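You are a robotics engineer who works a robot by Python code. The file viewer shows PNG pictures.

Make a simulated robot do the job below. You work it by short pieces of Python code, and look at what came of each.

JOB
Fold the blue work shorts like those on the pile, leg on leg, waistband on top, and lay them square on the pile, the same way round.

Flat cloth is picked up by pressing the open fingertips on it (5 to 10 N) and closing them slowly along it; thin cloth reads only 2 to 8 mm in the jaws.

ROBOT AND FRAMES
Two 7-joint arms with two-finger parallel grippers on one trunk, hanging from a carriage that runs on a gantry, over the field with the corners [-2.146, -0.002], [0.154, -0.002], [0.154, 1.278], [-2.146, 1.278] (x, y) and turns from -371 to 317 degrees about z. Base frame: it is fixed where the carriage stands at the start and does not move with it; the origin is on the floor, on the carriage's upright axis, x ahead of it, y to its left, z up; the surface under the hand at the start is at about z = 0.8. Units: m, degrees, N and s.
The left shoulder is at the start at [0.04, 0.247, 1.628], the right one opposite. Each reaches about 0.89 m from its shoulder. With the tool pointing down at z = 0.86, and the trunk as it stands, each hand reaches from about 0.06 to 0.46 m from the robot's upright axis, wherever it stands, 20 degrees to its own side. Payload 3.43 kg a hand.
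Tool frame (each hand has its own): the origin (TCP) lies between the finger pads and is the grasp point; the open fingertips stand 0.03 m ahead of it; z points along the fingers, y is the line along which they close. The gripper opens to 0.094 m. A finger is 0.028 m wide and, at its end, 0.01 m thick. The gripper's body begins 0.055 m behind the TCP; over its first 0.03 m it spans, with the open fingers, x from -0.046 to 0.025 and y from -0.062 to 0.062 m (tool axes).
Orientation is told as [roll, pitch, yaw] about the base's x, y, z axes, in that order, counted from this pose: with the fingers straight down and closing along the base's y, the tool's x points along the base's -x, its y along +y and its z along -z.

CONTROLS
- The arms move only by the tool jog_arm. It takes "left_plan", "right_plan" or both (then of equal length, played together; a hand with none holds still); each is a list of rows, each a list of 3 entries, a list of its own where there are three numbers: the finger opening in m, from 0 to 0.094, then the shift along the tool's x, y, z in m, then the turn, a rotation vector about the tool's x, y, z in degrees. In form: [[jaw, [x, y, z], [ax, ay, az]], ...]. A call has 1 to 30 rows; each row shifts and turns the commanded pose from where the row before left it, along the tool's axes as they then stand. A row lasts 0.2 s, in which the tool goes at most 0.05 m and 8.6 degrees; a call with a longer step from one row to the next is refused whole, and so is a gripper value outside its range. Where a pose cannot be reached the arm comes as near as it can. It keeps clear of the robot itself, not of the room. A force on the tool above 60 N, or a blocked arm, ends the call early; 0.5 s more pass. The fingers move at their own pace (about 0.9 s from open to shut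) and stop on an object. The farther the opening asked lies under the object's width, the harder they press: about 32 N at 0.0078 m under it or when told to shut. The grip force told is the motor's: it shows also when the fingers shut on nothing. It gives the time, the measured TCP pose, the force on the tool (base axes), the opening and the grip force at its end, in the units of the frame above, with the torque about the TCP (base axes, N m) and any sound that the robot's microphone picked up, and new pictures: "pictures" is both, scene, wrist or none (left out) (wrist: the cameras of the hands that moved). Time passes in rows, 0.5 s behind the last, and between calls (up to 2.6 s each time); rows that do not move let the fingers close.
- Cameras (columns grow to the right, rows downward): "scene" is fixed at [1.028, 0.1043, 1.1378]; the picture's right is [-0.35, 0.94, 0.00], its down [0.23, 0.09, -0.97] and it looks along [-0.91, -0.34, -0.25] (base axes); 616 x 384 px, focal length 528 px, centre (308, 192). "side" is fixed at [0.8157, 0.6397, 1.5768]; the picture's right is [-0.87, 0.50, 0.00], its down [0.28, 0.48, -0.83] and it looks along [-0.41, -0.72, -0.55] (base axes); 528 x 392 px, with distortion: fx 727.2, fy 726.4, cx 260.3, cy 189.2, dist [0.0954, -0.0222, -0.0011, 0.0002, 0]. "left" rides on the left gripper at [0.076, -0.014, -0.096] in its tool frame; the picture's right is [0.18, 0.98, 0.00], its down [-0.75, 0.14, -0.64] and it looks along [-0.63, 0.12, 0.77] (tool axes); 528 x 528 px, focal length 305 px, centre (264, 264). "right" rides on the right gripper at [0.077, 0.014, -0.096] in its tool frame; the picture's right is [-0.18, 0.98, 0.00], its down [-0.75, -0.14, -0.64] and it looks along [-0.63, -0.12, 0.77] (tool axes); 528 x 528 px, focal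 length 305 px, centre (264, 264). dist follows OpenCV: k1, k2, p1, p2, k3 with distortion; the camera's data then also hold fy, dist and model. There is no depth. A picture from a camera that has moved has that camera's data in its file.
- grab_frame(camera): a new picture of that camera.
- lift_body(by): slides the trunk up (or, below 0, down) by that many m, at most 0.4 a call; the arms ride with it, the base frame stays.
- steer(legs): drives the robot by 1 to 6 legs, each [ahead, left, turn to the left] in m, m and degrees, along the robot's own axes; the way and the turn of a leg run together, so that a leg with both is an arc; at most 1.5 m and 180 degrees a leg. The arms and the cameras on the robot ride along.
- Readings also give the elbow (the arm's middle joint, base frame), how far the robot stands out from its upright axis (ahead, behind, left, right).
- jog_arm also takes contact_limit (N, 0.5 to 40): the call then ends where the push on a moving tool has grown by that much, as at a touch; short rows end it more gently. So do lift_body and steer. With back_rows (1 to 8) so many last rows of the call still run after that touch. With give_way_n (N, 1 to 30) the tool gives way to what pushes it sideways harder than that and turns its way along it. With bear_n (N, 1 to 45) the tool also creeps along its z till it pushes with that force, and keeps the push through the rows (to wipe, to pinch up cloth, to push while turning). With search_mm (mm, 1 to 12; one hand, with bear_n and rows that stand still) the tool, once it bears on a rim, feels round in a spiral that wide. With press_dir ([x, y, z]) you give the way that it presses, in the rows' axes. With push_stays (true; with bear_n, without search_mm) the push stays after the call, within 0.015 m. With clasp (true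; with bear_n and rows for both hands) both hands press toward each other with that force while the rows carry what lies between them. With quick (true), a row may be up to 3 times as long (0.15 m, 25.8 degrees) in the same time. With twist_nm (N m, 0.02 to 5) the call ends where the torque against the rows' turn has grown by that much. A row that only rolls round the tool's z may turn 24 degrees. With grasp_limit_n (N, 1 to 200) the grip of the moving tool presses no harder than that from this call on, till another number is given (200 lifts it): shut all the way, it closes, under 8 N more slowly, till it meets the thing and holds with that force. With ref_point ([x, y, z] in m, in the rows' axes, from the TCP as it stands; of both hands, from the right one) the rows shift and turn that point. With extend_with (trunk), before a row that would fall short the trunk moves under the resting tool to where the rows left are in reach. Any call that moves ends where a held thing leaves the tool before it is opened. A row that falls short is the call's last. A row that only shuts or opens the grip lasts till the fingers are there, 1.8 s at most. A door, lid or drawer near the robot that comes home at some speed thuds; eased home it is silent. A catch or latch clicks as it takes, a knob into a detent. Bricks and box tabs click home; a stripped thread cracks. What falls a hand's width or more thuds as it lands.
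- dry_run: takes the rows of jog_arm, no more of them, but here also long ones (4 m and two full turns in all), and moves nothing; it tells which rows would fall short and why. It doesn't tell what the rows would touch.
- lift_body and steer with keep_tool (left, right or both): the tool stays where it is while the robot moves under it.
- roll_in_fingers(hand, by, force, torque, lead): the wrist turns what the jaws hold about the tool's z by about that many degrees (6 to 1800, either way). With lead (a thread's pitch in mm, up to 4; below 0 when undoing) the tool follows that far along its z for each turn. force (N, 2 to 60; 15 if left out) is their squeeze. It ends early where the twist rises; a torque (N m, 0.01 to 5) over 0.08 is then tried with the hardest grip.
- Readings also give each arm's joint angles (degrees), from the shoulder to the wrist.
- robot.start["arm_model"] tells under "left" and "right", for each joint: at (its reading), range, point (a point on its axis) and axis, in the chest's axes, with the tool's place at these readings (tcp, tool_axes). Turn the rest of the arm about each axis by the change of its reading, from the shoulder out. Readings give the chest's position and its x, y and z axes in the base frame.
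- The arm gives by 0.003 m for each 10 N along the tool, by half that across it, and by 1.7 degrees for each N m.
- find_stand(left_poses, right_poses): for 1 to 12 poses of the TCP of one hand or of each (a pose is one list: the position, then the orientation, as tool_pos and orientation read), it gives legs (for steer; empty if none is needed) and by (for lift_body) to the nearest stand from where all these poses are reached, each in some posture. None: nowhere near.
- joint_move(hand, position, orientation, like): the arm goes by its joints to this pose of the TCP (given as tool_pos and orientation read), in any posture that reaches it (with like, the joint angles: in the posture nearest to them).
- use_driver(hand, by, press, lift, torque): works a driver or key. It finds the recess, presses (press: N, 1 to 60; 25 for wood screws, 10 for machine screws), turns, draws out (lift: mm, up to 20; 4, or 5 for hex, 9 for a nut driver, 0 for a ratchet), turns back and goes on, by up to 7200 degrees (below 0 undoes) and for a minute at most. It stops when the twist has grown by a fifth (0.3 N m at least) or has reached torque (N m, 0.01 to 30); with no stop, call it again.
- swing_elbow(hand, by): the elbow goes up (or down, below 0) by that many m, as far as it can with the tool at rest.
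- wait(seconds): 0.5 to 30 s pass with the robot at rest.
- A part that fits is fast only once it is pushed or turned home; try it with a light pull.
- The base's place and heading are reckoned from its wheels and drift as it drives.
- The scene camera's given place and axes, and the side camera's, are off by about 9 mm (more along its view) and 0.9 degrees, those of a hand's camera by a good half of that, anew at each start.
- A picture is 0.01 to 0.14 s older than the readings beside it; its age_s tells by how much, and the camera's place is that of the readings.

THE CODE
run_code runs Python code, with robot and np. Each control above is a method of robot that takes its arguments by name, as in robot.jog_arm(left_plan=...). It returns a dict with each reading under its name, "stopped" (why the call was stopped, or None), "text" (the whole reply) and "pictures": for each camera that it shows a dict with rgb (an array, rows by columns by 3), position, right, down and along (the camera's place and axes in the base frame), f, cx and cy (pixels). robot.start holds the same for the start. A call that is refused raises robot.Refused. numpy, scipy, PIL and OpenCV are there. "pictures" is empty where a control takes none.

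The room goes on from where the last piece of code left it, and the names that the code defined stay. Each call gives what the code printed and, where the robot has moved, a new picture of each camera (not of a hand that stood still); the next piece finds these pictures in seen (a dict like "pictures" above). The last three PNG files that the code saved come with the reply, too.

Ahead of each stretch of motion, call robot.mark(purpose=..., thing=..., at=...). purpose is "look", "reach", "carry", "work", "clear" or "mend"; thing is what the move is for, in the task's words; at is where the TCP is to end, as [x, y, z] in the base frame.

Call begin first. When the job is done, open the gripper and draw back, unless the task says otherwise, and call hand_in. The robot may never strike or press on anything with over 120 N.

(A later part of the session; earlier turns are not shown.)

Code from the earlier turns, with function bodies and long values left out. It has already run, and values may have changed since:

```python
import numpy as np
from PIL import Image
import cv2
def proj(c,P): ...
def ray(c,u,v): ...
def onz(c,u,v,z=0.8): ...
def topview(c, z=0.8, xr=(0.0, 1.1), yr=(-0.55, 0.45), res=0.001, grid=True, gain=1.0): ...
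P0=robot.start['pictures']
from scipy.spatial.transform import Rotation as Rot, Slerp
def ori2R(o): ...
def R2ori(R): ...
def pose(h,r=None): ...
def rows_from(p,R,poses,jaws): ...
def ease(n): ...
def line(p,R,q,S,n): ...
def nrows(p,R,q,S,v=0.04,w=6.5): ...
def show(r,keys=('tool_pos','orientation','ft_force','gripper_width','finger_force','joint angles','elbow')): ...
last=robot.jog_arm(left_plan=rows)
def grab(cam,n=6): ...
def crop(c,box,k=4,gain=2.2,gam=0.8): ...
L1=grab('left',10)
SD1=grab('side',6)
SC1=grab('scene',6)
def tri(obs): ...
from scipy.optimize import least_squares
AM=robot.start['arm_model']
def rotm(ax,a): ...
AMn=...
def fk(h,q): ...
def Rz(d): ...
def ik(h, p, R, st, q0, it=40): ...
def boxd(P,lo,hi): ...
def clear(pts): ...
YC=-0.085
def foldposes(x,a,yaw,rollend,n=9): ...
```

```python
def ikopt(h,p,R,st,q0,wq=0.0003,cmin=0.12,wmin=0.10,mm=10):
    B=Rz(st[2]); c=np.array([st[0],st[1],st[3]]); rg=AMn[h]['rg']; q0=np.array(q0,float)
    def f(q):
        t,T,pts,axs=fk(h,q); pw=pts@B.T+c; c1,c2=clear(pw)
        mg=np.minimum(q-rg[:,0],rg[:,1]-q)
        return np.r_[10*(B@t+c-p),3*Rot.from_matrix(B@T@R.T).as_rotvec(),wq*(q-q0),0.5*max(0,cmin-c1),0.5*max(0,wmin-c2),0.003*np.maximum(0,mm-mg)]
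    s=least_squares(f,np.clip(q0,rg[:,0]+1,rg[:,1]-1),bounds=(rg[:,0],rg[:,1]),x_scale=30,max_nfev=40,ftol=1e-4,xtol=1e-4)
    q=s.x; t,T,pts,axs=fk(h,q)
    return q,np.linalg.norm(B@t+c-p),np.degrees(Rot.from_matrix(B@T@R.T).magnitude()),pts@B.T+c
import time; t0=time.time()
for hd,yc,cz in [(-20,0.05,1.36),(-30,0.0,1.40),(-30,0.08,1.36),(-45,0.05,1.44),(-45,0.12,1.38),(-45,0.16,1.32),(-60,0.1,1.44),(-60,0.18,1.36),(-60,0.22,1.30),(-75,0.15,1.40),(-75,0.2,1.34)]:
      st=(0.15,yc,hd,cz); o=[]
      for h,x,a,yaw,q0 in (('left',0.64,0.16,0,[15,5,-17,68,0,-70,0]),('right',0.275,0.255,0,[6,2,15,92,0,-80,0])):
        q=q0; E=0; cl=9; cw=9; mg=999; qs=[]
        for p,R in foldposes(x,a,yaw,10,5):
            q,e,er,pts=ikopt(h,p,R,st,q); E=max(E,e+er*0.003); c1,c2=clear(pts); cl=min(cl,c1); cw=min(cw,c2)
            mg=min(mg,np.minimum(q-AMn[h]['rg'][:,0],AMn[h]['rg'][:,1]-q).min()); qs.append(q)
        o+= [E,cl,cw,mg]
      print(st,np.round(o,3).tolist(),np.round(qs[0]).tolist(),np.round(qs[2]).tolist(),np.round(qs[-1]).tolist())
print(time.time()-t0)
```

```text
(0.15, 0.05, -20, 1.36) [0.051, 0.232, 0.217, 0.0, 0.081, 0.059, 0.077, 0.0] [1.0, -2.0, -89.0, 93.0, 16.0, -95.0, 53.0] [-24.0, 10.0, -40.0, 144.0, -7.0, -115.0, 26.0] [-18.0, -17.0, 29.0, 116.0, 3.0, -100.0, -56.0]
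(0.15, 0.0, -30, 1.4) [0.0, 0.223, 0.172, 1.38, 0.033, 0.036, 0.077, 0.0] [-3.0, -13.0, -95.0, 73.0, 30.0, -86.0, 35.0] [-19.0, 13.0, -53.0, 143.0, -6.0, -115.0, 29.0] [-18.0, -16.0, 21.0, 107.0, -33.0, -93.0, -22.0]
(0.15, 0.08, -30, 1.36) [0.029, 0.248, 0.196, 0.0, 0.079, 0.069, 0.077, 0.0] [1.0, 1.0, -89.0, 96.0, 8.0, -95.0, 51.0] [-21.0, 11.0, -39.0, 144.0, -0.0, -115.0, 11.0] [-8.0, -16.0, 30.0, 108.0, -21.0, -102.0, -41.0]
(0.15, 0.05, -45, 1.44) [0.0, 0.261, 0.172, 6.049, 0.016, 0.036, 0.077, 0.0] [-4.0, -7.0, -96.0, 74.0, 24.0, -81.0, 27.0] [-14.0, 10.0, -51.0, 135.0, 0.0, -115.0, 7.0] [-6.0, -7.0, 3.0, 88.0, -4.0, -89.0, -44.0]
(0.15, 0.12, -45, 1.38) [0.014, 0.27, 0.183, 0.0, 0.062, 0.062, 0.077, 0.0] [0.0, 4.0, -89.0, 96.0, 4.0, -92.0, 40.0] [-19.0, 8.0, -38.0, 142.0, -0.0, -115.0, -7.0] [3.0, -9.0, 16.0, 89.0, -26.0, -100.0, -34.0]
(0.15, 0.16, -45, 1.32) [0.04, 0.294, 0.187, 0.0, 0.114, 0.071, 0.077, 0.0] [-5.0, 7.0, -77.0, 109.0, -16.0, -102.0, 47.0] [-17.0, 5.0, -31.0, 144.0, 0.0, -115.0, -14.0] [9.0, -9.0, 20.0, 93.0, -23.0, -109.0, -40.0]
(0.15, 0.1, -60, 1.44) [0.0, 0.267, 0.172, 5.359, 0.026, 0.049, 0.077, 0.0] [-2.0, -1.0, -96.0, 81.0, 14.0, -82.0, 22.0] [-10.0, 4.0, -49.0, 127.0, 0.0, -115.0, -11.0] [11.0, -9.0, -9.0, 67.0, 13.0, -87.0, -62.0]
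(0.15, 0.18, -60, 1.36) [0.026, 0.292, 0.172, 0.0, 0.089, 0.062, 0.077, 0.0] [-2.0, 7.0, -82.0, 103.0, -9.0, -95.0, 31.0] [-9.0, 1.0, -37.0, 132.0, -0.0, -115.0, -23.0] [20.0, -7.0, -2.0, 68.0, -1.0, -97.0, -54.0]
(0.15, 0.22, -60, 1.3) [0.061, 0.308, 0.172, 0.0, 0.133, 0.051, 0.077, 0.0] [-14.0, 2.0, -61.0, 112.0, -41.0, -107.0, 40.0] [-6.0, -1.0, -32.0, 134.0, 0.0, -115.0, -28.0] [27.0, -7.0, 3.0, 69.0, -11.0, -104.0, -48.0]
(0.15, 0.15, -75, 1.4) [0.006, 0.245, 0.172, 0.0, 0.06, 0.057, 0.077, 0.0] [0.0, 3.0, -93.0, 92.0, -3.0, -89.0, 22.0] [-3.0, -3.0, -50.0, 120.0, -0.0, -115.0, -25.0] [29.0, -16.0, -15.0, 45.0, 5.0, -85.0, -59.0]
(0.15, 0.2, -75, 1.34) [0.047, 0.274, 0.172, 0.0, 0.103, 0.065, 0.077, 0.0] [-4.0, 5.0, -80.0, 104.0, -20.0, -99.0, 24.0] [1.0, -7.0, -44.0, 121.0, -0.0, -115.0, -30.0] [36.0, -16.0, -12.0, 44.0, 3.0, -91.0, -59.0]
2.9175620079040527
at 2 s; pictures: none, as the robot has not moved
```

```python
from scipy.spatial import cKDTree
lid=[]
for x in np.linspace(-0.08,0.122,12):
    for s_ in np.linspace(0,1,14):
        for d in (0,0.5,1):
            lid.append([x,-0.267-0.05*s_-0.042*d,0.881+0.255*s_-0.008*d])
lidT=cKDTree(np.array(lid))
def clear(pts):
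    P=np.vstack([np.linspace(pts[1],pts[3],10),np.linspace(pts[3],pts[5],14)])
    return min(lidT.query(P)[0].min(),boxd(P,(-0.8,-0.46,0.5),(0.14,0.16,0.91)).min()),(P[:,1]+0.455).min()
def evalstand(st,seqs,verbose=False):
    o=[]
    for h,seq,q0 in seqs:
        q=q0; E=0; cl=9; cw=9; mg=999
        for p,R in seq:
            q,e,er,pts=ikopt(h,p,R,st,q); E=max(E,e+er*0.003); c1,c2=clear(pts); cl=min(cl,c1); cw=min(cw,c2)
            m=np.minimum(q-AMn[h]['rg'][:,0],AMn[h]['rg'][:,1]-q).min(); mg=min(mg,m)
            if verbose: print(h,p.round(3),q.round().tolist(),'elbow',pts[3].round(3),round(e,4),round(er,1),round(c1,3),round(c2,3))
        o+=[E,cl,cw,mg]
    return o
def fp(x,a,yaw,rolls,pitches,hs=0.85):
    out=[]; n=len(rolls)
    for th,ro,pi in zip(np.linspace(0,np.pi,n),rolls,pitches):
        R=Rot.from_euler('yx',[pi,ro],degrees=True).as_matrix()@ori2R([0,0,yaw])
        tip=np.array([x,YC+a*np.cos(th),0.803+a*hs*np.sin(th)])
        out.append((tip-0.03*R[:,2],R))
    return out
seqs=[('left',fp(0.64,0.165,0,[0,0,0,0,0],[-10,-10,-10,-10,-10]),[15,5,-17,68,0,-70,0]),('right',fp(0.28,0.255,0,[0,0,0,0,0],[0,-10,-15,-10,0]),[6,2,15,92,0,-80,0])]
t0=time.time()
for hd in (-35,-45,-55,-65,-75):
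  for yc in (0.0,0.05,0.1,0.15):
    for cz in (1.42,1.46,1.50,1.54):
      st=(0.15,yc,hd,cz); o=evalstand(st,seqs)
      if o[0]<0.004 and o[4]<0.004: print(st,np.round(o,3).tolist())
print(time.time()-t0)
```

```text
(0.15, 0.0, -35, 1.42) [0.0, 0.223, 0.205, 14.159, 0.001, 0.014, 0.057, 4.509]
(0.15, 0.0, -35, 1.46) [0.0, 0.256, 0.205, 13.463, 0.0, 0.072, 0.056, 7.261]
(0.15, 0.0, -35, 1.5) [0.0, 0.295, 0.205, 9.943, 0.0, 0.083, 0.063, 3.828]
(0.15, 0.05, -35, 1.42) [0.0, 0.25, 0.205, 9.793, 0.0, 0.07, 0.058, 1.113]
(0.15, 0.0, -45, 1.42) [0.0, 0.221, 0.205, 13.739, 0.0, 0.013, 0.115, 6.286]
(0.15, 0.0, -45, 1.46) [0.0, 0.258, 0.205, 14.648, 0.0, 0.076, 0.072, 7.279]
(0.15, 0.0, -45, 1.5) [0.0, 0.297, 0.205, 16.655, 0.0, 0.068, 0.098, 3.691]
(0.15, 0.05, -45, 1.42) [0.0, 0.244, 0.205, 13.273, 0.0, 0.057, 0.115, 3.536]
(0.15, 0.05, -45, 1.46) [0.0, 0.272, 0.205, 16.217, 0.0, 0.063, 0.1, 9.071]
(0.15, 0.05, -45, 1.5) [0.0, 0.307, 0.205, 13.63, 0.0, 0.079, 0.115, 9.609]
(0.15, 0.1, -45, 1.42) [0.0, 0.277, 0.205, 12.774, 0.0, 0.078, 0.115, 2.32]
(0.15, 0.0, -55, 1.42) [0.0, 0.229, 0.205, 9.235, 0.0, 0.04, 0.115, 9.115]
(0.15, 0.0, -55, 1.46) [0.0, 0.264, 0.205, 9.808, 0.0, 0.054, 0.115, 8.047]
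(0.15, 0.0, -55, 1.5) [0.0, 0.302, 0.205, 11.918, 0.0, 0.065, 0.115, 4.504]
(0.15, 0.05, -55, 1.42) [0.0, 0.235, 0.205, 10.75, 0.0, 0.062, 0.115, 7.248]
(0.15, 0.05, -55, 1.46) [0.0, 0.27, 0.205, 11.587, 0.0, 0.079, 0.115, 12.039]
(0.15, 0.05, -55, 1.5) [0.0, 0.308, 0.205, 13.678, 0.0, 0.091, 0.115, 9.902]
(0.15, 0.05, -55, 1.54) [0.0, 0.347, 0.205, 16.46, 0.0, 0.088, 0.115, 6.534]
(0.15, 0.1, -55, 1.42) [0.0, 0.265, 0.205, 12.538, 0.0, 0.081, 0.115, 7.064]
(0.15, 0.1, -55, 1.46) [0.0, 0.289, 0.205, 15.437, 0.0, 0.092, 0.115, 11.931]
(0.15, 0.1, -55, 1.5) [0.0, 0.321, 0.205, 13.641, 0.0, 0.097, 0.115, 12.14]
(0.15, 0.15, -55, 1.42) [0.0, 0.301, 0.205, 12.396, 0.0, 0.093, 0.115, 8.039]
(0.15, 0.0, -65, 1.42) [0.001, 0.239, 0.205, 0.0, 0.0, 0.051, 0.115, 10.309]
(0.15, 0.0, -65, 1.46) [0.0, 0.277, 0.205, 8.225, 0.0, 0.072, 0.115, 9.601]
(0.15, 0.0, -65, 1.5) [0.0, 0.314, 0.205, 9.314, 0.0, 0.08, 0.115, 6.255]
(0.15, 0.0, -65, 1.54) [0.0, 0.351, 0.205, 9.768, 0.001, 0.078, 0.115, 0.0]
(0.15, 0.05, -65, 1.42) [0.0, 0.247, 0.205, 8.861, 0.0, 0.072, 0.115, 10.492]
(0.15, 0.05, -65, 1.46) [0.0, 0.282, 0.205, 9.487, 0.0, 0.084, 0.115, 11.224]
(0.15, 0.05, -65, 1.5) [0.0, 0.314, 0.205, 10.059, 0.0, 0.088, 0.115, 9.585]
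(0.15, 0.05, -65, 1.54) [0.0, 0.351, 0.205, 11.61, 0.0, 0.087, 0.115, 7.265]
(0.15, 0.1, -65, 1.42) [0.0, 0.256, 0.205, 9.553, 0.0, 0.084, 0.115, 10.258]
(0.15, 0.1, -65, 1.46) [0.0, 0.285, 0.205, 9.841, 0.0, 0.091, 0.115, 11.62]
(0.15, 0.1, -65, 1.5) [0.0, 0.319, 0.205, 10.944, 0.0, 0.095, 0.115, 9.938]
(0.15, 0.1, -65, 1.54) [0.0, 0.356, 0.205, 13.951, 0.0, 0.097, 0.115, 8.944]
(0.15, 0.15, -65, 1.42) [0.0, 0.283, 0.205, 11.991, 0.0, 0.093, 0.115, 9.392]
(0.15, 0.15, -65, 1.46) [0.0, 0.303, 0.205, 13.031, 0.0, 0.098, 0.115, 12.325]
(0.15, 0.15, -65, 1.5) [0.001, 0.334, 0.206, 10.665, 0.0, 0.1, 0.115, 11.323]
(0.15, 0.0, -75, 1.46) [0.0, 0.279, 0.205, 4.911, 0.0, 0.077, 0.115, 9.583]
(0.15, 0.0, -75, 1.5) [0.0, 0.334, 0.205, 9.437, 0.0, 0.078, 0.115, 8.614]
(0.15, 0.0, -75, 1.54) [0.0, 0.364, 0.205, 9.474, 0.0, 0.075, 0.115, 3.1]
(0.15, 0.05, -75, 1.42) [0.003, 0.244, 0.205, 0.0, 0.0, 0.078, 0.115, 10.062]
(0.15, 0.05, -75, 1.46) [0.0, 0.292, 0.205, 8.562, 0.0, 0.083, 0.115, 9.361]
(0.15, 0.05, -75, 1.5) [0.0, 0.333, 0.205, 9.285, 0.0, 0.084, 0.115, 8.503]
(0.15, 0.05, -75, 1.54) [0.0, 0.359, 0.205, 9.496, 0.0, 0.081, 0.115, 7.451]
(0.15, 0.1, -75, 1.42) [0.0, 0.264, 0.205, 7.552, 0.0, 0.088, 0.115, 9.52]
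(0.15, 0.1, -75, 1.46) [0.0, 0.299, 0.205, 8.377, 0.0, 0.089, 0.115, 9.055]
(0.15, 0.1, -75, 1.5) [0.0, 0.331, 0.205, 9.625, 0.0, 0.09, 0.115, 8.147]
(0.15, 0.15, -75, 1.42) [0.0, 0.281, 0.205, 8.909, 0.0, 0.094, 0.115, 8.643]
(0.15, 0.15, -75, 1.46) [0.0, 0.307, 0.205, 9.483, 0.0, 0.094, 0.115, 8.479]
29.113746404647827
at 2 s; pictures: none, as the robot has not moved
```

```python
for st in [(0.15,0.12,-57,1.49),(0.15,0.15,-60,1.47)]:
    print(st); evalstand(st,seqs,True)
lp=[list(p)+list(R2ori(R)) for p,R in seqs[0][1]]; rp=[list(p)+list(R2ori(R)) for p,R in seqs[1][1]]
r=robot.find_stand(left_poses=[[float(a) for a in x] for x in lp],right_poses=[[float(a) for a in x] for x in rp]); print(r['text'] if r and 'text' in r else r)
```

```text
(0.15, 0.12, -57, 1.49)
left [0.635 0.08  0.833] [-15.0, -7.0, 21.0, 90.0, 15.0, -64.0, 21.0] elbow [0.318 0.255 1.157] 0.0 0.0 0.319 0.535
left [0.635 0.032 0.932] [-17.0, 3.0, 6.0, 105.0, 24.0, -82.0, 29.0] elbow [0.358 0.29  1.158] 0.0 0.0 0.354 0.487
left [ 0.635 -0.085  0.973] [-1.0, 10.0, -11.0, 98.0, 27.0, -91.0, 41.0] elbow [0.437 0.23  1.155] 0.0 0.0 0.392 0.37
left [ 0.635 -0.202  0.932] [17.0, 2.0, -15.0, 70.0, 25.0, -81.0, 46.0] elbow [0.449 0.116 1.174] 0.0 0.0 0.407 0.253
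left [ 0.635 -0.25   0.833] [40.0, -4.0, -14.0, 16.0, 7.0, -52.0, 65.0] elbow [0.48  0.002 1.25 ] 0.0003 0.0 0.459 0.205
right [0.28  0.17  0.833] [-7.0, -4.0, -88.0, 70.0, 24.0, -72.0, 8.0] elbow [-0.013  0.014  1.156] 0.0 0.0 0.161 0.407
right [0.275 0.095 0.986] [8.0, 13.0, -98.0, 111.0, 28.0, -90.0, 13.0] elbow [-0.049 -0.109  1.156] 0.0 0.0 0.208 0.346
right [ 0.272 -0.085  1.049] [-10.0, 18.0, -57.0, 127.0, 29.0, -92.0, -28.0] elbow [-0.123 -0.058  1.162] 0.0 0.0 0.252 0.37
right [ 0.275 -0.265  0.986] [-8.0, -4.0, -18.0, 105.0, 18.0, -91.0, -58.0] elbow [-0.017 -0.016  1.152] 0.0 0.0 0.125 0.19
right [ 0.28  -0.34   0.833] [11.0, -10.0, -8.0, 59.0, 24.0, -70.0, -71.0] elbow [ 0.069 -0.092  1.169] 0.0 0.0 0.098 0.115
(0.15, 0.15, -60, 1.47)
left [0.635 0.08  0.833] [-16.0, -7.0, 19.0, 93.0, 20.0, -67.0, 21.0] elbow [0.325 0.276 1.137] 0.0 0.0 0.315 0.535
left [0.635 0.032 0.932] [-16.0, 6.0, 4.0, 107.0, 27.0, -86.0, 31.0] elbow [0.382 0.311 1.138] 0.0 0.0 0.365 0.487
left [ 0.635 -0.085  0.973] [1.0, 12.0, -11.0, 99.0, 28.0, -95.0, 43.0] elbow [0.456 0.238 1.138] 0.0 0.0 0.398 0.37
left [ 0.635 -0.202  0.932] [19.0, 3.0, -14.0, 70.0, 25.0, -84.0, 48.0] elbow [0.46  0.123 1.159] 0.0 0.0 0.406 0.253
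left [ 0.635 -0.25   0.833] [39.0, -4.0, -11.0, 20.0, 9.0, -56.0, 63.0] elbow [0.479 0.019 1.229] 0.0001 0.0 0.454 0.205
right [0.28  0.17  0.833] [-4.0, 1.0, -88.0, 79.0, 17.0, -77.0, 11.0] elbow [-0.03   0.024  1.131] 0.0 0.0 0.153 0.447
right [0.275 0.095 0.986] [5.0, 15.0, -90.0, 116.0, 17.0, -92.0, 13.0] elbow [-0.078 -0.065  1.136] 0.0 0.0 0.226 0.39
right [ 0.272 -0.085  1.049] [-12.0, 12.0, -48.0, 127.0, 21.0, -96.0, -32.0] elbow [-0.11   0.008  1.137] 0.0 0.0 0.227 0.37
right [ 0.275 -0.265  0.986] [-3.0, -5.0, -16.0, 103.0, 13.0, -95.0, -57.0] elbow [-0.    -0.     1.133] 0.0 0.0 0.128 0.19
right [ 0.28  -0.34   0.833] [16.0, -9.0, -10.0, 56.0, 20.0, -72.0, -68.0] elbow [ 0.069 -0.083  1.158] 0.0 0.0 0.099 0.115
legs: [[0.154, 0.075, 0.0], [0.0, 0.0, -60.0]]
by: -0.2
at 2 s; pictures: scene, side
```

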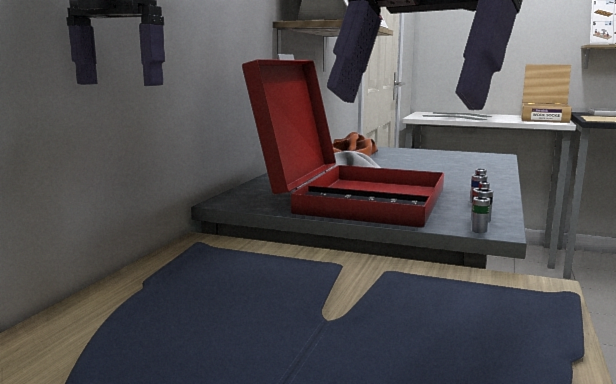

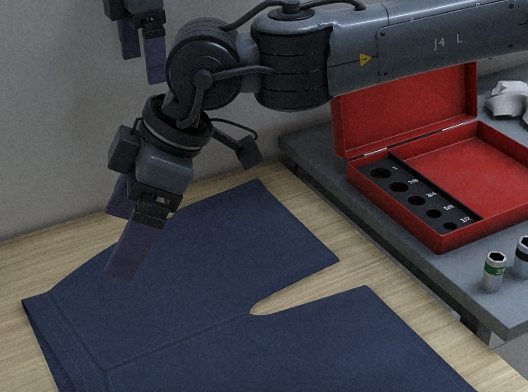

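```python
robot.mark(purpose='reach',thing='the blue work shorts',at=[0.78,0.16,1.13])
last=robot.steer(legs=[[0.148,0.12,0.0]])
show(last)
L2=grab('left',10); R2=grab('right',6); SD2=grab('side',6); SC2=grab('scene',6)
print({a:b for a,b in L2.items() if a not in('rgb','f32')})
crop(L2,(0,0,528,330),2.4,2.0).save('L2.png')
topview(L2,z=0.845,xr=(0.7,1.3),yr=(-0.3,0.3),res=0.0006,gain=1.8).save('pile_top.png')
```

```text
t 3.7 stopped None
left {'tool_pos': [0.7776, 0.1573, 1.1299], 'orientation': [0.0, -27.9, -20.0], 'ft_force': [0.9, 2.3, -1.9], 'gripper_width': 0.094, 'finger_force': 0.0, 'joint angles': [26.1, -4.7, -21.5, 62.7, -8.2, -60.4, 10.8], 'elbow': [0.362, 0.325, 1.338]}
right {'tool_pos': [0.6017, -0.2454, 1.1291], 'orientation': [0.0, 0.0, 0.0], 'ft_force': [1.1, 0.1, -0.5], 'gripper_width': 0.094, 'finger_force': 0.1, 'joint angles': [6.1, 1.9, 15.4, 92.4, 1.2, -98.8, -16.7], 'elbow': [0.254, -0.147, 1.295]}
base [0.1486, 0.1185, 0.1] chest [0.1476, 0.1184, 1.628] out [0.67, 0.09, 0.31, 0.43]
{'position': array([0.6672, 0.1831, 1.1793]), 'right': array([ 0.1842,  0.979 , -0.0866]), 'down': array([0.391 , 0.0078, 0.9203]), 'along': array([ 0.9017, -0.2034, -0.3814]), 'f': 305.0, 'cx': 264.0, 'cy': 264.0, 'age_s': 0.119, 'sd': 3.7693405151367188}
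at 4 s; pictures: scene, right, left, side, L2.png, pile_top.png
```

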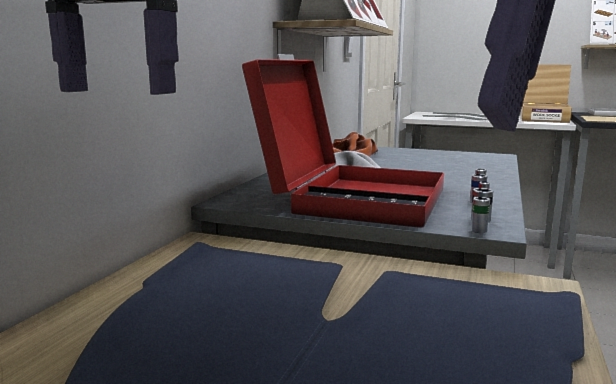

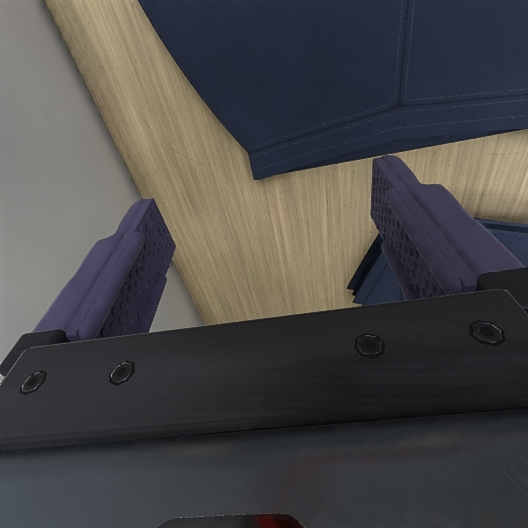

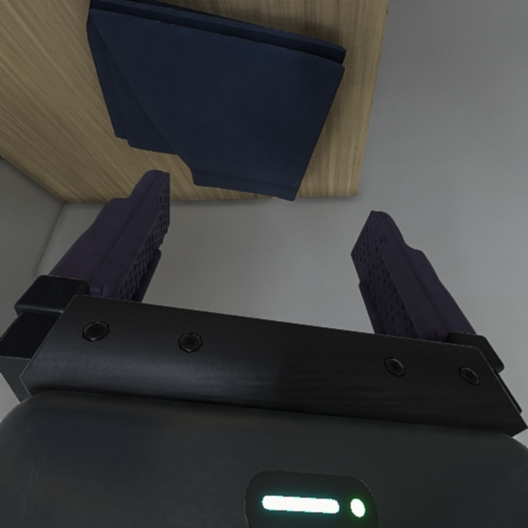

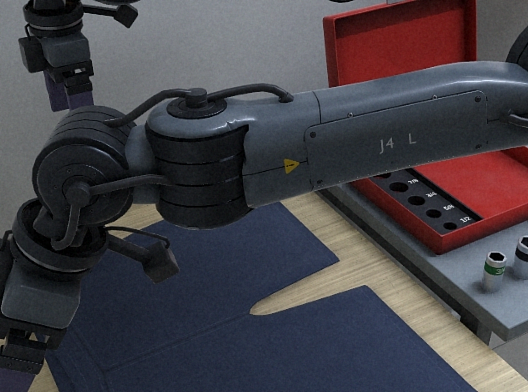

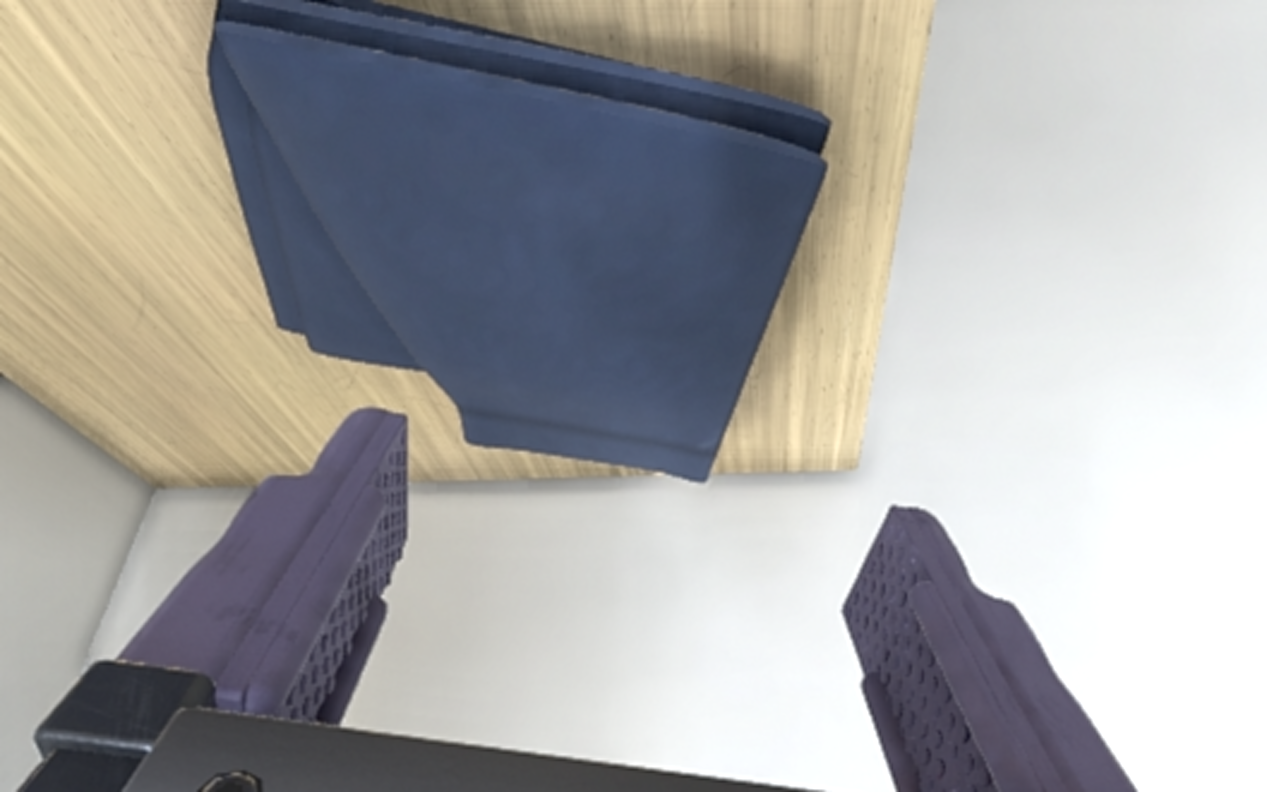

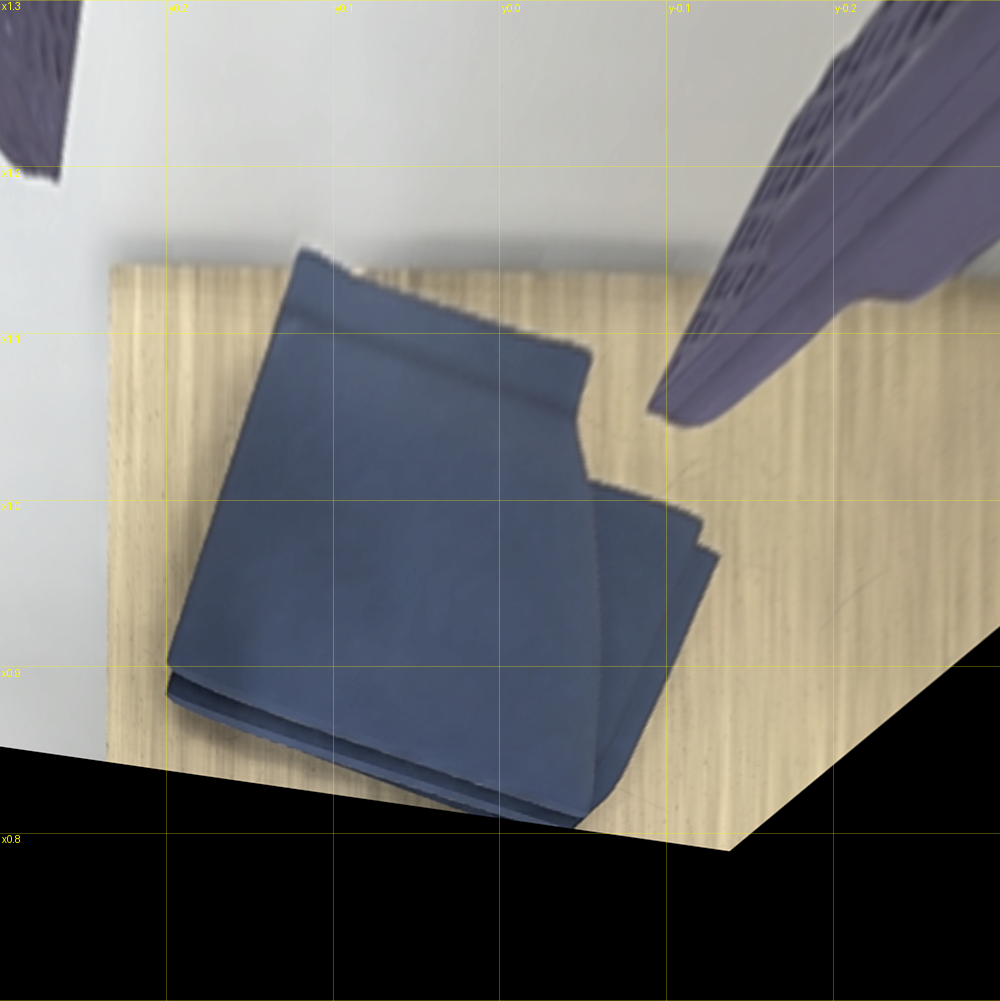

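```python
pairs={'fold straight top':((420,157),(826/2.4,163/2.4)),'fold straight lower':((421,143.6),(830/2.4,123/2.4)),'waist straight':((350.6,236.6),(706/2.4,483/2.4)),
'waist curved':((269.4,223.6),(467/2.4,442/2.4)),'fold curved top':((236,118),(216/2.4,22/2.4)),'hem upper':((225.4,197),(312/2.4,350/2.4)),'hem lower':((216,190),(278/2.4,327/2.4))}
for k,(a,b) in pairs.items():
    X,e=tri([(L1,a),(L2,b)]); print(k,X.round(3),np.round(e,4))
print('table far left corner',onz(L2,858/2.4,469/2.4),' far right',onz(L2,157/2.4,488/2.4))
L0=P0['left']; Rr0=P0['right']
for nm,obs in {'waist R corner':[(R2,(254,180)),(Rr0,(340,248)),(L1,(58,54)),(SD1,(21,300))],'waist L corner':[(L0,(245,269)),(L1,(377,11))],'seam top':[(R2,(401,105)),(Rr0,(468,196)),(SD1,(105,371))]}.items():
    X,e=tri(obs); print(nm,X.round(3),np.round(e,4),[onz(c,*uv).round(3).tolist() for c,uv in obs])
crop(R2,(120,0,528,330),3,2.0).save('R2.png')
topview(R2,z=0.80,xr=(0.45,1.1),yr=(-0.5,0.15),res=0.0007,gain=1.8).save('R2top.png')
```

```text
fold straight top [0.905 0.198 0.843] [0.0018 0.0018]
fold straight lower [0.9   0.2   0.822] [0.0016 0.0016]
waist straight [1.173 0.117 0.832] [0.001 0.001]
waist curved [ 1.101 -0.063  0.835] [0.0007 0.0007]
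fold curved top [ 0.816 -0.061  0.832] [0.0013 0.0013]
hem upper [ 1.001 -0.135  0.831] [0.0008 0.0008]
hem lower [ 0.983 -0.149  0.827] [0.0004 0.0004]
table far left corner [1.20401895 0.24168044 0.8       ]  far right [ 1.19276915 -0.44577349  0.8       ]
waist R corner [ 0.714 -0.279  0.804] [0.0041 0.0019 0.0058 0.0027] [[0.712, -0.281, 0.8], [0.715, -0.277, 0.8], [0.721, -0.28, 0.8], [0.713, -0.288, 0.8]]
waist L corner [0.728 0.113 0.8  ] [0.0014 0.0014] [[0.728, 0.111, 0.8], [0.729, 0.114, 0.8]]
seam top [ 0.649 -0.081  0.802] [0.0031 0.0018 0.0017] [[0.648, -0.078, 0.8], [0.651, -0.082, 0.8], [0.65, -0.084, 0.8]]
at 4 s; pictures: R2.png, R2top.png
```

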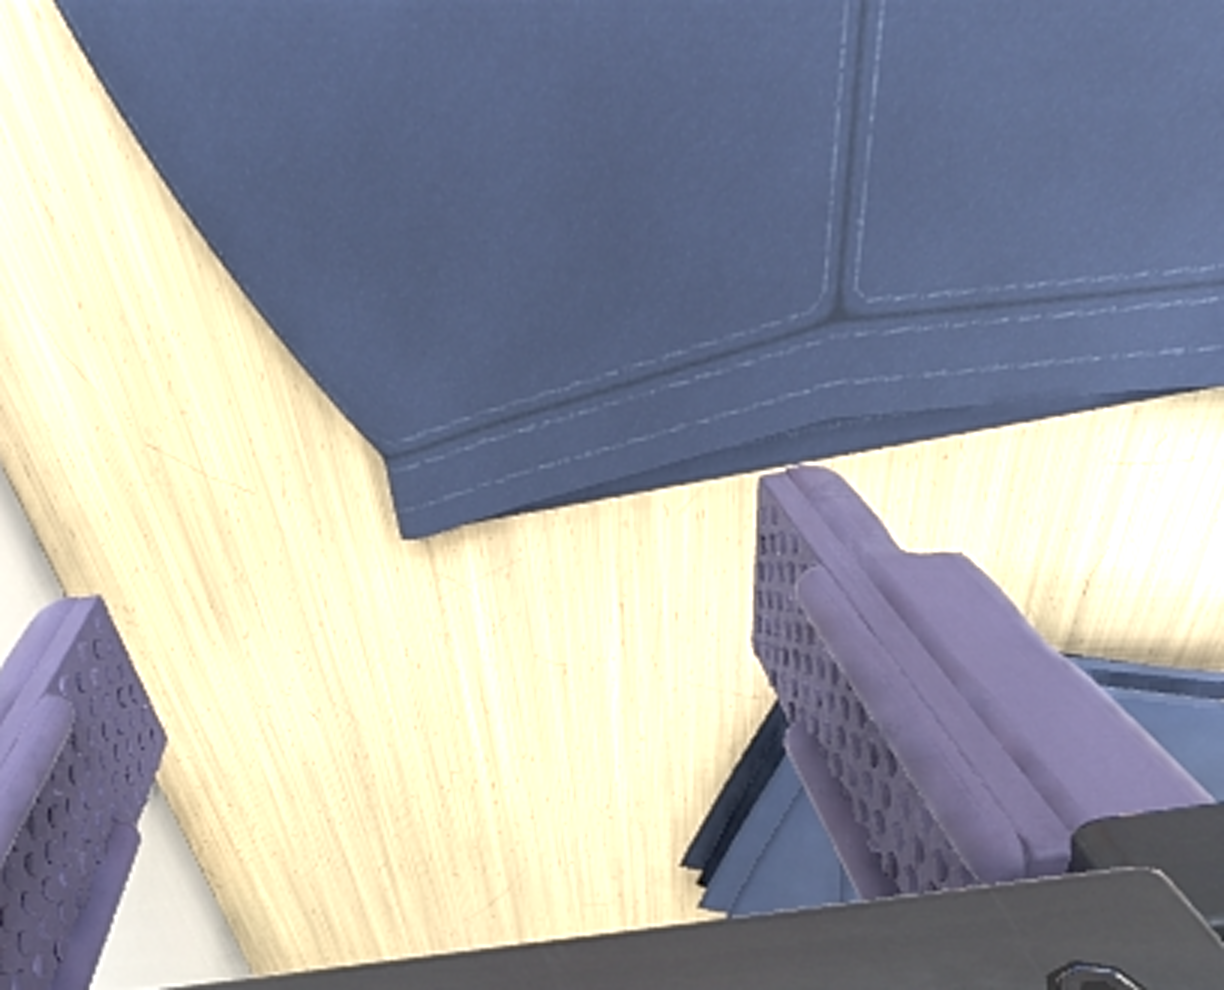

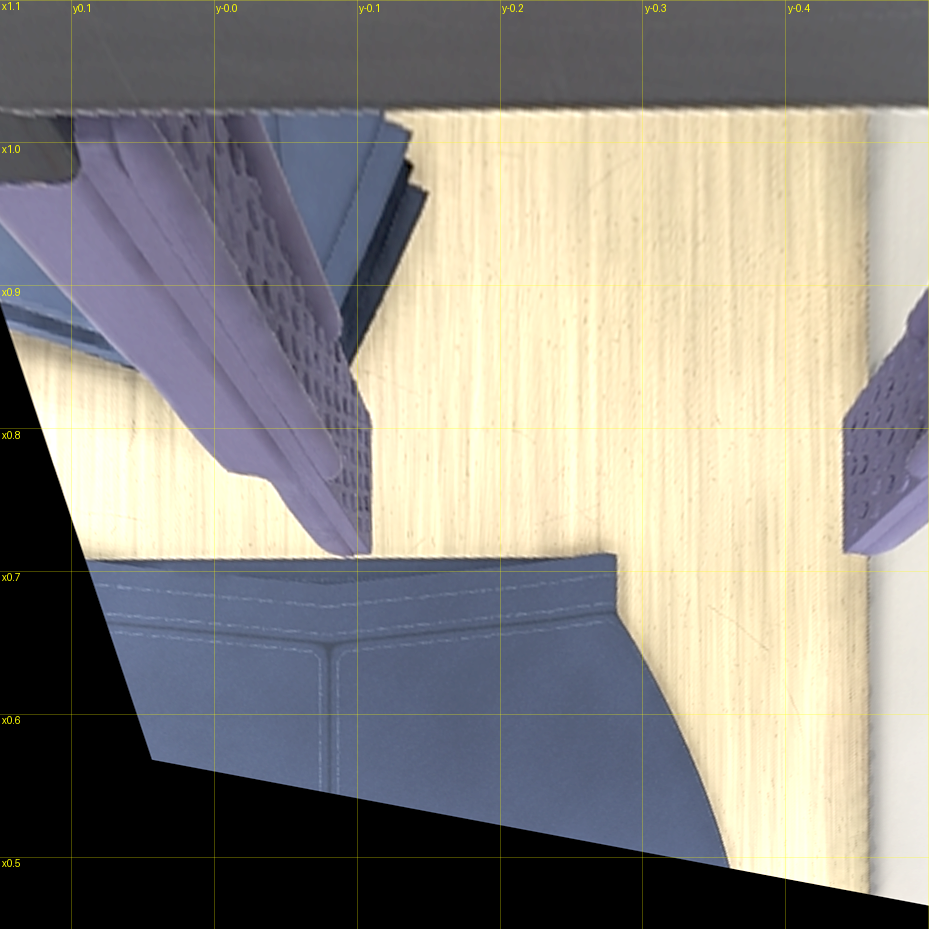

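```python
def both(qL,oL,qR,oR,jL,jR,v=0.04,w=6.5,nmin=1):
    pL,RL=pose('left'); pR,RR=pose('right'); SL=ori2R(oL); SR=ori2R(oR); qL=np.array(qL,float); qR=np.array(qR,float)
    n=max(nmin,int(np.ceil(1.25*max(nrows(pL,RL,qL,SL,v,w),nrows(pR,RR,qR,SR,v,w)))))
    return dict(left_plan=rows_from(pL,RL,line(pL,RL,qL,SL,n),[jL]*n),right_plan=rows_from(pR,RR,line(pR,RR,qR,SR,n),[jR]*n))
pl=both([0.64,0.105,1.09],[0,-10,-15],[0.36,0.02,1.09],[0,0,-5],0.05,0.05,v=0.048,w=8)
d=robot.dry_run(**pl); print(d['text'])
if 'every row' in d['text']:
    robot.mark(purpose='reach',thing='the left leg of the blue work shorts, at waist and hem',at=[0.64,0.105,1.09])
    last=robot.jog_arm(**pl); show(last)
    L3=grab('left',4); R3=grab('right',4)
    last=robot.steer(legs=[[0,0,-58]],keep_tool='both'); show(last); print(last['text'][:300])
```

```text
every row is in reach
t 6.2 stopped None
left {'tool_pos': [0.64, 0.1047, 1.09], 'orientation': [0.3, -10.1, -15.1], 'ft_force': [2.1, 1.8, 1.1], 'gripper_width': 0.0503, 'finger_force': 0.0, 'joint angles': [16.0, -6.5, -33.2, 72.3, 0.5, -79.6, 18.3], 'elbow': [0.305, 0.31, 1.313]}
right {'tool_pos': [0.3605, 0.0201, 1.0903], 'orientation': [0.2, -0.2, -5.2], 'ft_force': [-0.2, 1.1, -0.1], 'gripper_width': 0.0499, 'finger_force': 0.1, 'joint angles': [-20.9, 19.6, -41.5, 117.8, 13.6, -89.2, 36.8], 'elbow': [0.094, -0.222, 1.315]}
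base [0.1491, 0.1188, 0.1] chest [0.1481, 0.1187, 1.628] out [0.53, 0.13, 0.31, 0.42]
t 14.8 stopped None
left {'tool_pos': [0.6396, 0.0986, 1.0896], 'orientation': [-0.1, -10.2, -15.8], 'ft_force': [2.6, -2.6, -0.8], 'gripper_width': 0.0503, 'finger_force': 0.1, 'joint angles': [-21.7, -11.2, 29.8, 114.5, 2.1, -80.1, 9.4], 'elbow': [0.284, 0.27, 1.306]}
right {'tool_pos': [0.3587, 0.0168, 1.09], 'orientation': [-0.3, 0.1, -5.8], 'ft_force': [0.2, -0.1, -0.8], 'gripper_width': 0.0499, 'finger_force': 0.0, 'joint angles': [0.8, -2.0, -66.1, 91.1, -6.5, -93.5, 19.6], 'elbow': [0.001, -0.037, 1.291]}
base [0.1482, 0.1217, -58.5] chest [0.1478, 0.1183, 1.628] out [0.32, 0.13, 0.46, 0.31]
t: 14.8
left_tool_pos: [0.6396, 0.0986, 1.0896]
left_orientation: [-0.1, -10.2, -15.8]
left_ft_force: [2.6, -2.6, -0.8]
left_moment: [0.48, 0.26, 0.08]
left_gripper_width: 0.0503
left_finger_force: 0.1
left_joint angles: [-21.7, -11.2, 29.8, 114.5, 2.1, -80.1, 9.4]
left_elbow: [0.284, 0.27, 1.306]
r
at 15 s; pictures: scene, right, left, side
```

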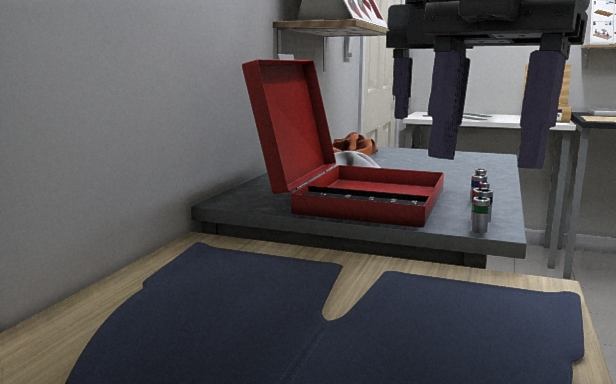

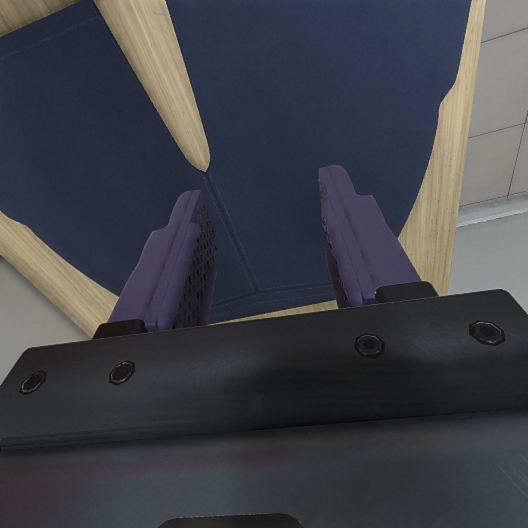

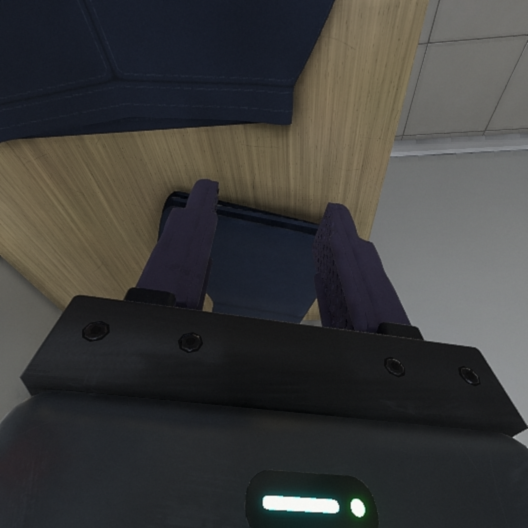

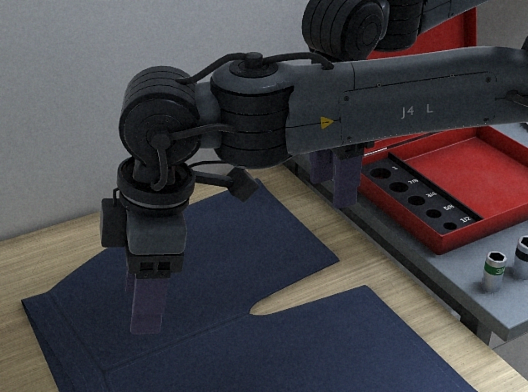

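```python
L4=grab('left',6); R4=grab('right',6)
def mosaic(ims,cols=2):
    w,h=ims[0].size; rows=(len(ims)+cols-1)//cols
    M=Image.new('RGB',(cols*w,rows*h))
    for i,im in enumerate(ims): M.paste(im,((i%cols)*w,(i//cols)*h))
    return M
mosaic([topview(c,z=0.802,xr=(0.15,0.85),yr=(-0.45,0.3),res=0.001,gain=1.6) for c in (R3,R4,L3,L4)]).save('t.png')
def outline(c,z,xs,y0,y1):
    out=[]
    for x in xs:
        ys=np.linspace(y0,y1,int(abs(y1-y0)/0.0005)); uv,d=proj(c,np.stack([np.full_like(ys,x),ys,np.full_like(ys,z)],-1))
        col=cv2.remap(c['rgb'],uv[None,:,0].astype(np.float32)-.5,uv[None,:,1].astype(np.float32)-.5,cv2.INTER_LINEAR)[0].astype(float)
        wood=(col[:,0]>col[:,2]+3)&(col[:,0]>45)
        out.append(round(float(ys[np.argmax(wood)]),4) if wood.any() else None)
    return out
xs=[0.24,0.28,0.32,0.36,0.40,0.44,0.48,0.52,0.56,0.60,0.62,0.64,0.66,0.68,0.70]
print(xs)
for nm,c in (('R3',R3),('R4',R4),('L0',L0),('L3',L3),('L4',L4),('SC',SC1)): print(nm,outline(c,0.802,xs,0.05,0.26))
for nm,c in (('R3',R3),('R4',R4),('R0',Rr0),('R2',R2),('SD',SD1),('SC',SC1)): print(nm,outline(c,0.802,xs,-0.2,-0.45))
```

```text
[0.24, 0.28, 0.32, 0.36, 0.4, 0.44, 0.48, 0.52, 0.56, 0.6, 0.62, 0.64, 0.66, 0.68, 0.7]
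R3 [None, None, None, 0.2269, 0.2214, 0.2064, 0.1999, 0.1898, 0.1758, 0.1638, 0.1718, 0.1793, 0.1873, 0.1948, 0.2029]
R4 [None, None, None, 0.2254, 0.2199, 0.2049, 0.1984, 0.1878, 0.1738, 0.1578, 0.1643, 0.1723, 0.1793, 0.1873, 0.1943]
L0 [None, None, None, None, 0.2229, 0.2054, 0.2004, 0.1903, 0.1768, 0.1598, 0.1497, 0.1392, 0.1277, 0.1162, 0.1147]
L3 [None, None, None, None, None, None, None, None, None, None, 0.1527, 0.1422, 0.1312, 0.1192, 0.1167]
L4 [None, None, None, None, None, None, None, None, None, None, 0.1527, 0.1427, 0.1312, 0.1197, 0.1172]
SC [0.2299, 0.2274, 0.2239, 0.2204, 0.2159, 0.1999, None, None, None, None, None, None, None, None, None]
R3 [None, None, None, None, None, -0.3708, -0.3648, -0.3543, -0.3403, -0.3227, -0.3408, -0.3638, -0.3984, -0.426, -0.3874]
R4 [None, None, None, None, -0.3884, -0.3723, -0.3658, -0.3553, -0.3413, -0.3343, -0.3568, -0.3804, -0.4204, -0.4445, -0.3503]
R0 [None, None, None, -0.3984, -0.3839, -0.3683, -0.3613, -0.3508, -0.3363, -0.3187, -0.3087, -0.2977, -0.2862, -0.2797, -0.2792]
R2 [None, None, None, None, None, None, -0.427, -0.3523, -0.3378, -0.3197, -0.3097, -0.2992, -0.2872, -0.2812, -0.2812]
SD [-0.4064, -0.4014, -0.3969, -0.3924, -0.3874, None, None, -0.3658, -0.3408, -0.3232, -0.3137, -0.3027, -0.2917, -0.2837, -0.2852]
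SC [-0.4154, -0.4109, -0.4064, -0.4029, -0.3984, -0.3819, -0.3769, -0.3673, -0.3538, -0.3368, -0.3273, -0.3167, -0.3212, None, None]
at 15 s; pictures: t.png
```

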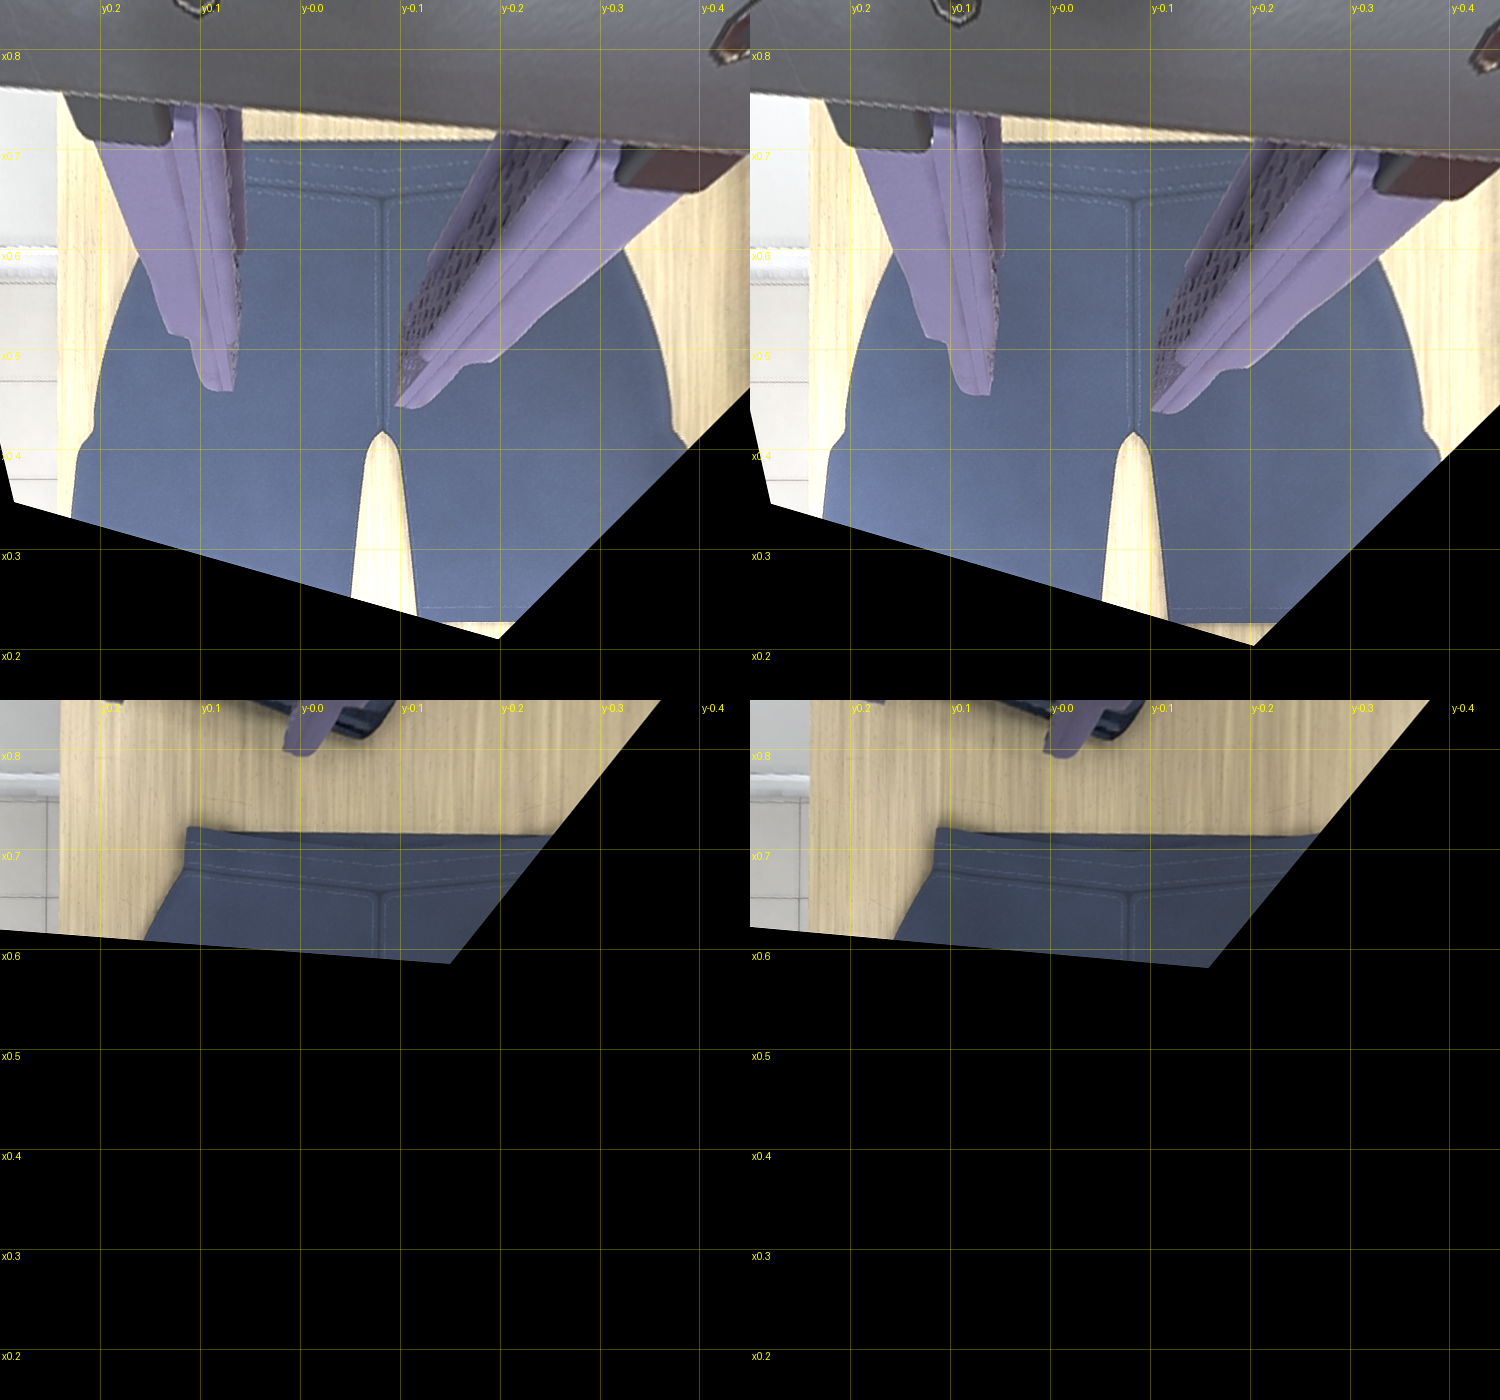

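```python
robot.mark(purpose='reach',thing='the left leg of the blue work shorts, at waist and hem',at=[0.64,0.10,0.94])
last=robot.lift_body(by=-0.15); show(last)
YC=-0.081
def tippose(tip,yaw,roll=0,pitch=0):
    R=Rot.from_euler('x',roll,degrees=True).as_matrix()@ori2R([0,pitch,yaw])
    return np.array(tip,float)-0.03*R[:,2],R
def plan(h,poses,jaws):
    p,R=pose(h)
    if np.isscalar(jaws): jaws=[jaws]*len(poses)
    return rows_from(p,R,poses,jaws)
def arc(x,a,yaw0,yaw1,roll1,ths,hs=0.9,pit=0,dl=0.01):
    return [tippose([x,YC+a*np.cos(t)+dl*t/np.pi,0.803+hs*a*np.sin(t)+0.01*t/np.pi],yaw0+(yaw1-yaw0)*t/np.pi,roll1*(t/np.pi)**1.5,pit*np.sin(t)) for t in ths]
ths=np.linspace(0,np.pi,13)
sL=arc(0.648,0.168,-15,15,30,ths); sR=arc(0.275,0.268,-4,4,10,ths,pit=-10)
d=robot.dry_run(left_plan=plan('left',sL,0.04),right_plan=plan('right',sR,0.04)); print(d['text'])
```

```text
t 17.2 stopped None
left {'tool_pos': [0.6398, 0.0984, 0.9403], 'orientation': [-0.1, -10.3, -15.9], 'ft_force': [1.7, 0.5, 0.9], 'gripper_width': 0.0503, 'finger_force': 0.1, 'joint angles': [-21.8, -11.2, 29.7, 114.6, 1.9, -80.2, 9.6], 'elbow': [0.284, 0.27, 1.157]}
right {'tool_pos': [0.3586, 0.0164, 0.9407], 'orientation': [-0.3, 0.1, -5.8], 'ft_force': [0.2, -0.9, -0.3], 'gripper_width': 0.0499, 'finger_force': 0.0, 'joint angles': [0.6, -2.1, -65.4, 91.2, -9.2, -93.6, 21.6], 'elbow': [0.001, -0.037, 1.141]}
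base [0.1482, 0.1217, -58.5] chest [0.1478, 0.1183, 1.4783] out [0.32, 0.13, 0.46, 0.31]
left hand would fall short: row 12, 13 (row 12: the arm is stretched; short by 0.037 m and 4.0 degrees; the last pose is in reach with the trunk moved by -0.15 m; with extend_with the robot looks for a place from which the rows are in reach)
right hand would fall short: row 6, 7, 8, 9, 10, 11, 12 (row 6: the arm would meet the robot's body; short by 0.014 m and 0.0 degrees; another posture of the arm reaches the last pose; with extend_with the robot looks for a place from which the rows are in reach)
at 17 s; pictures: scene, right, left, side
```

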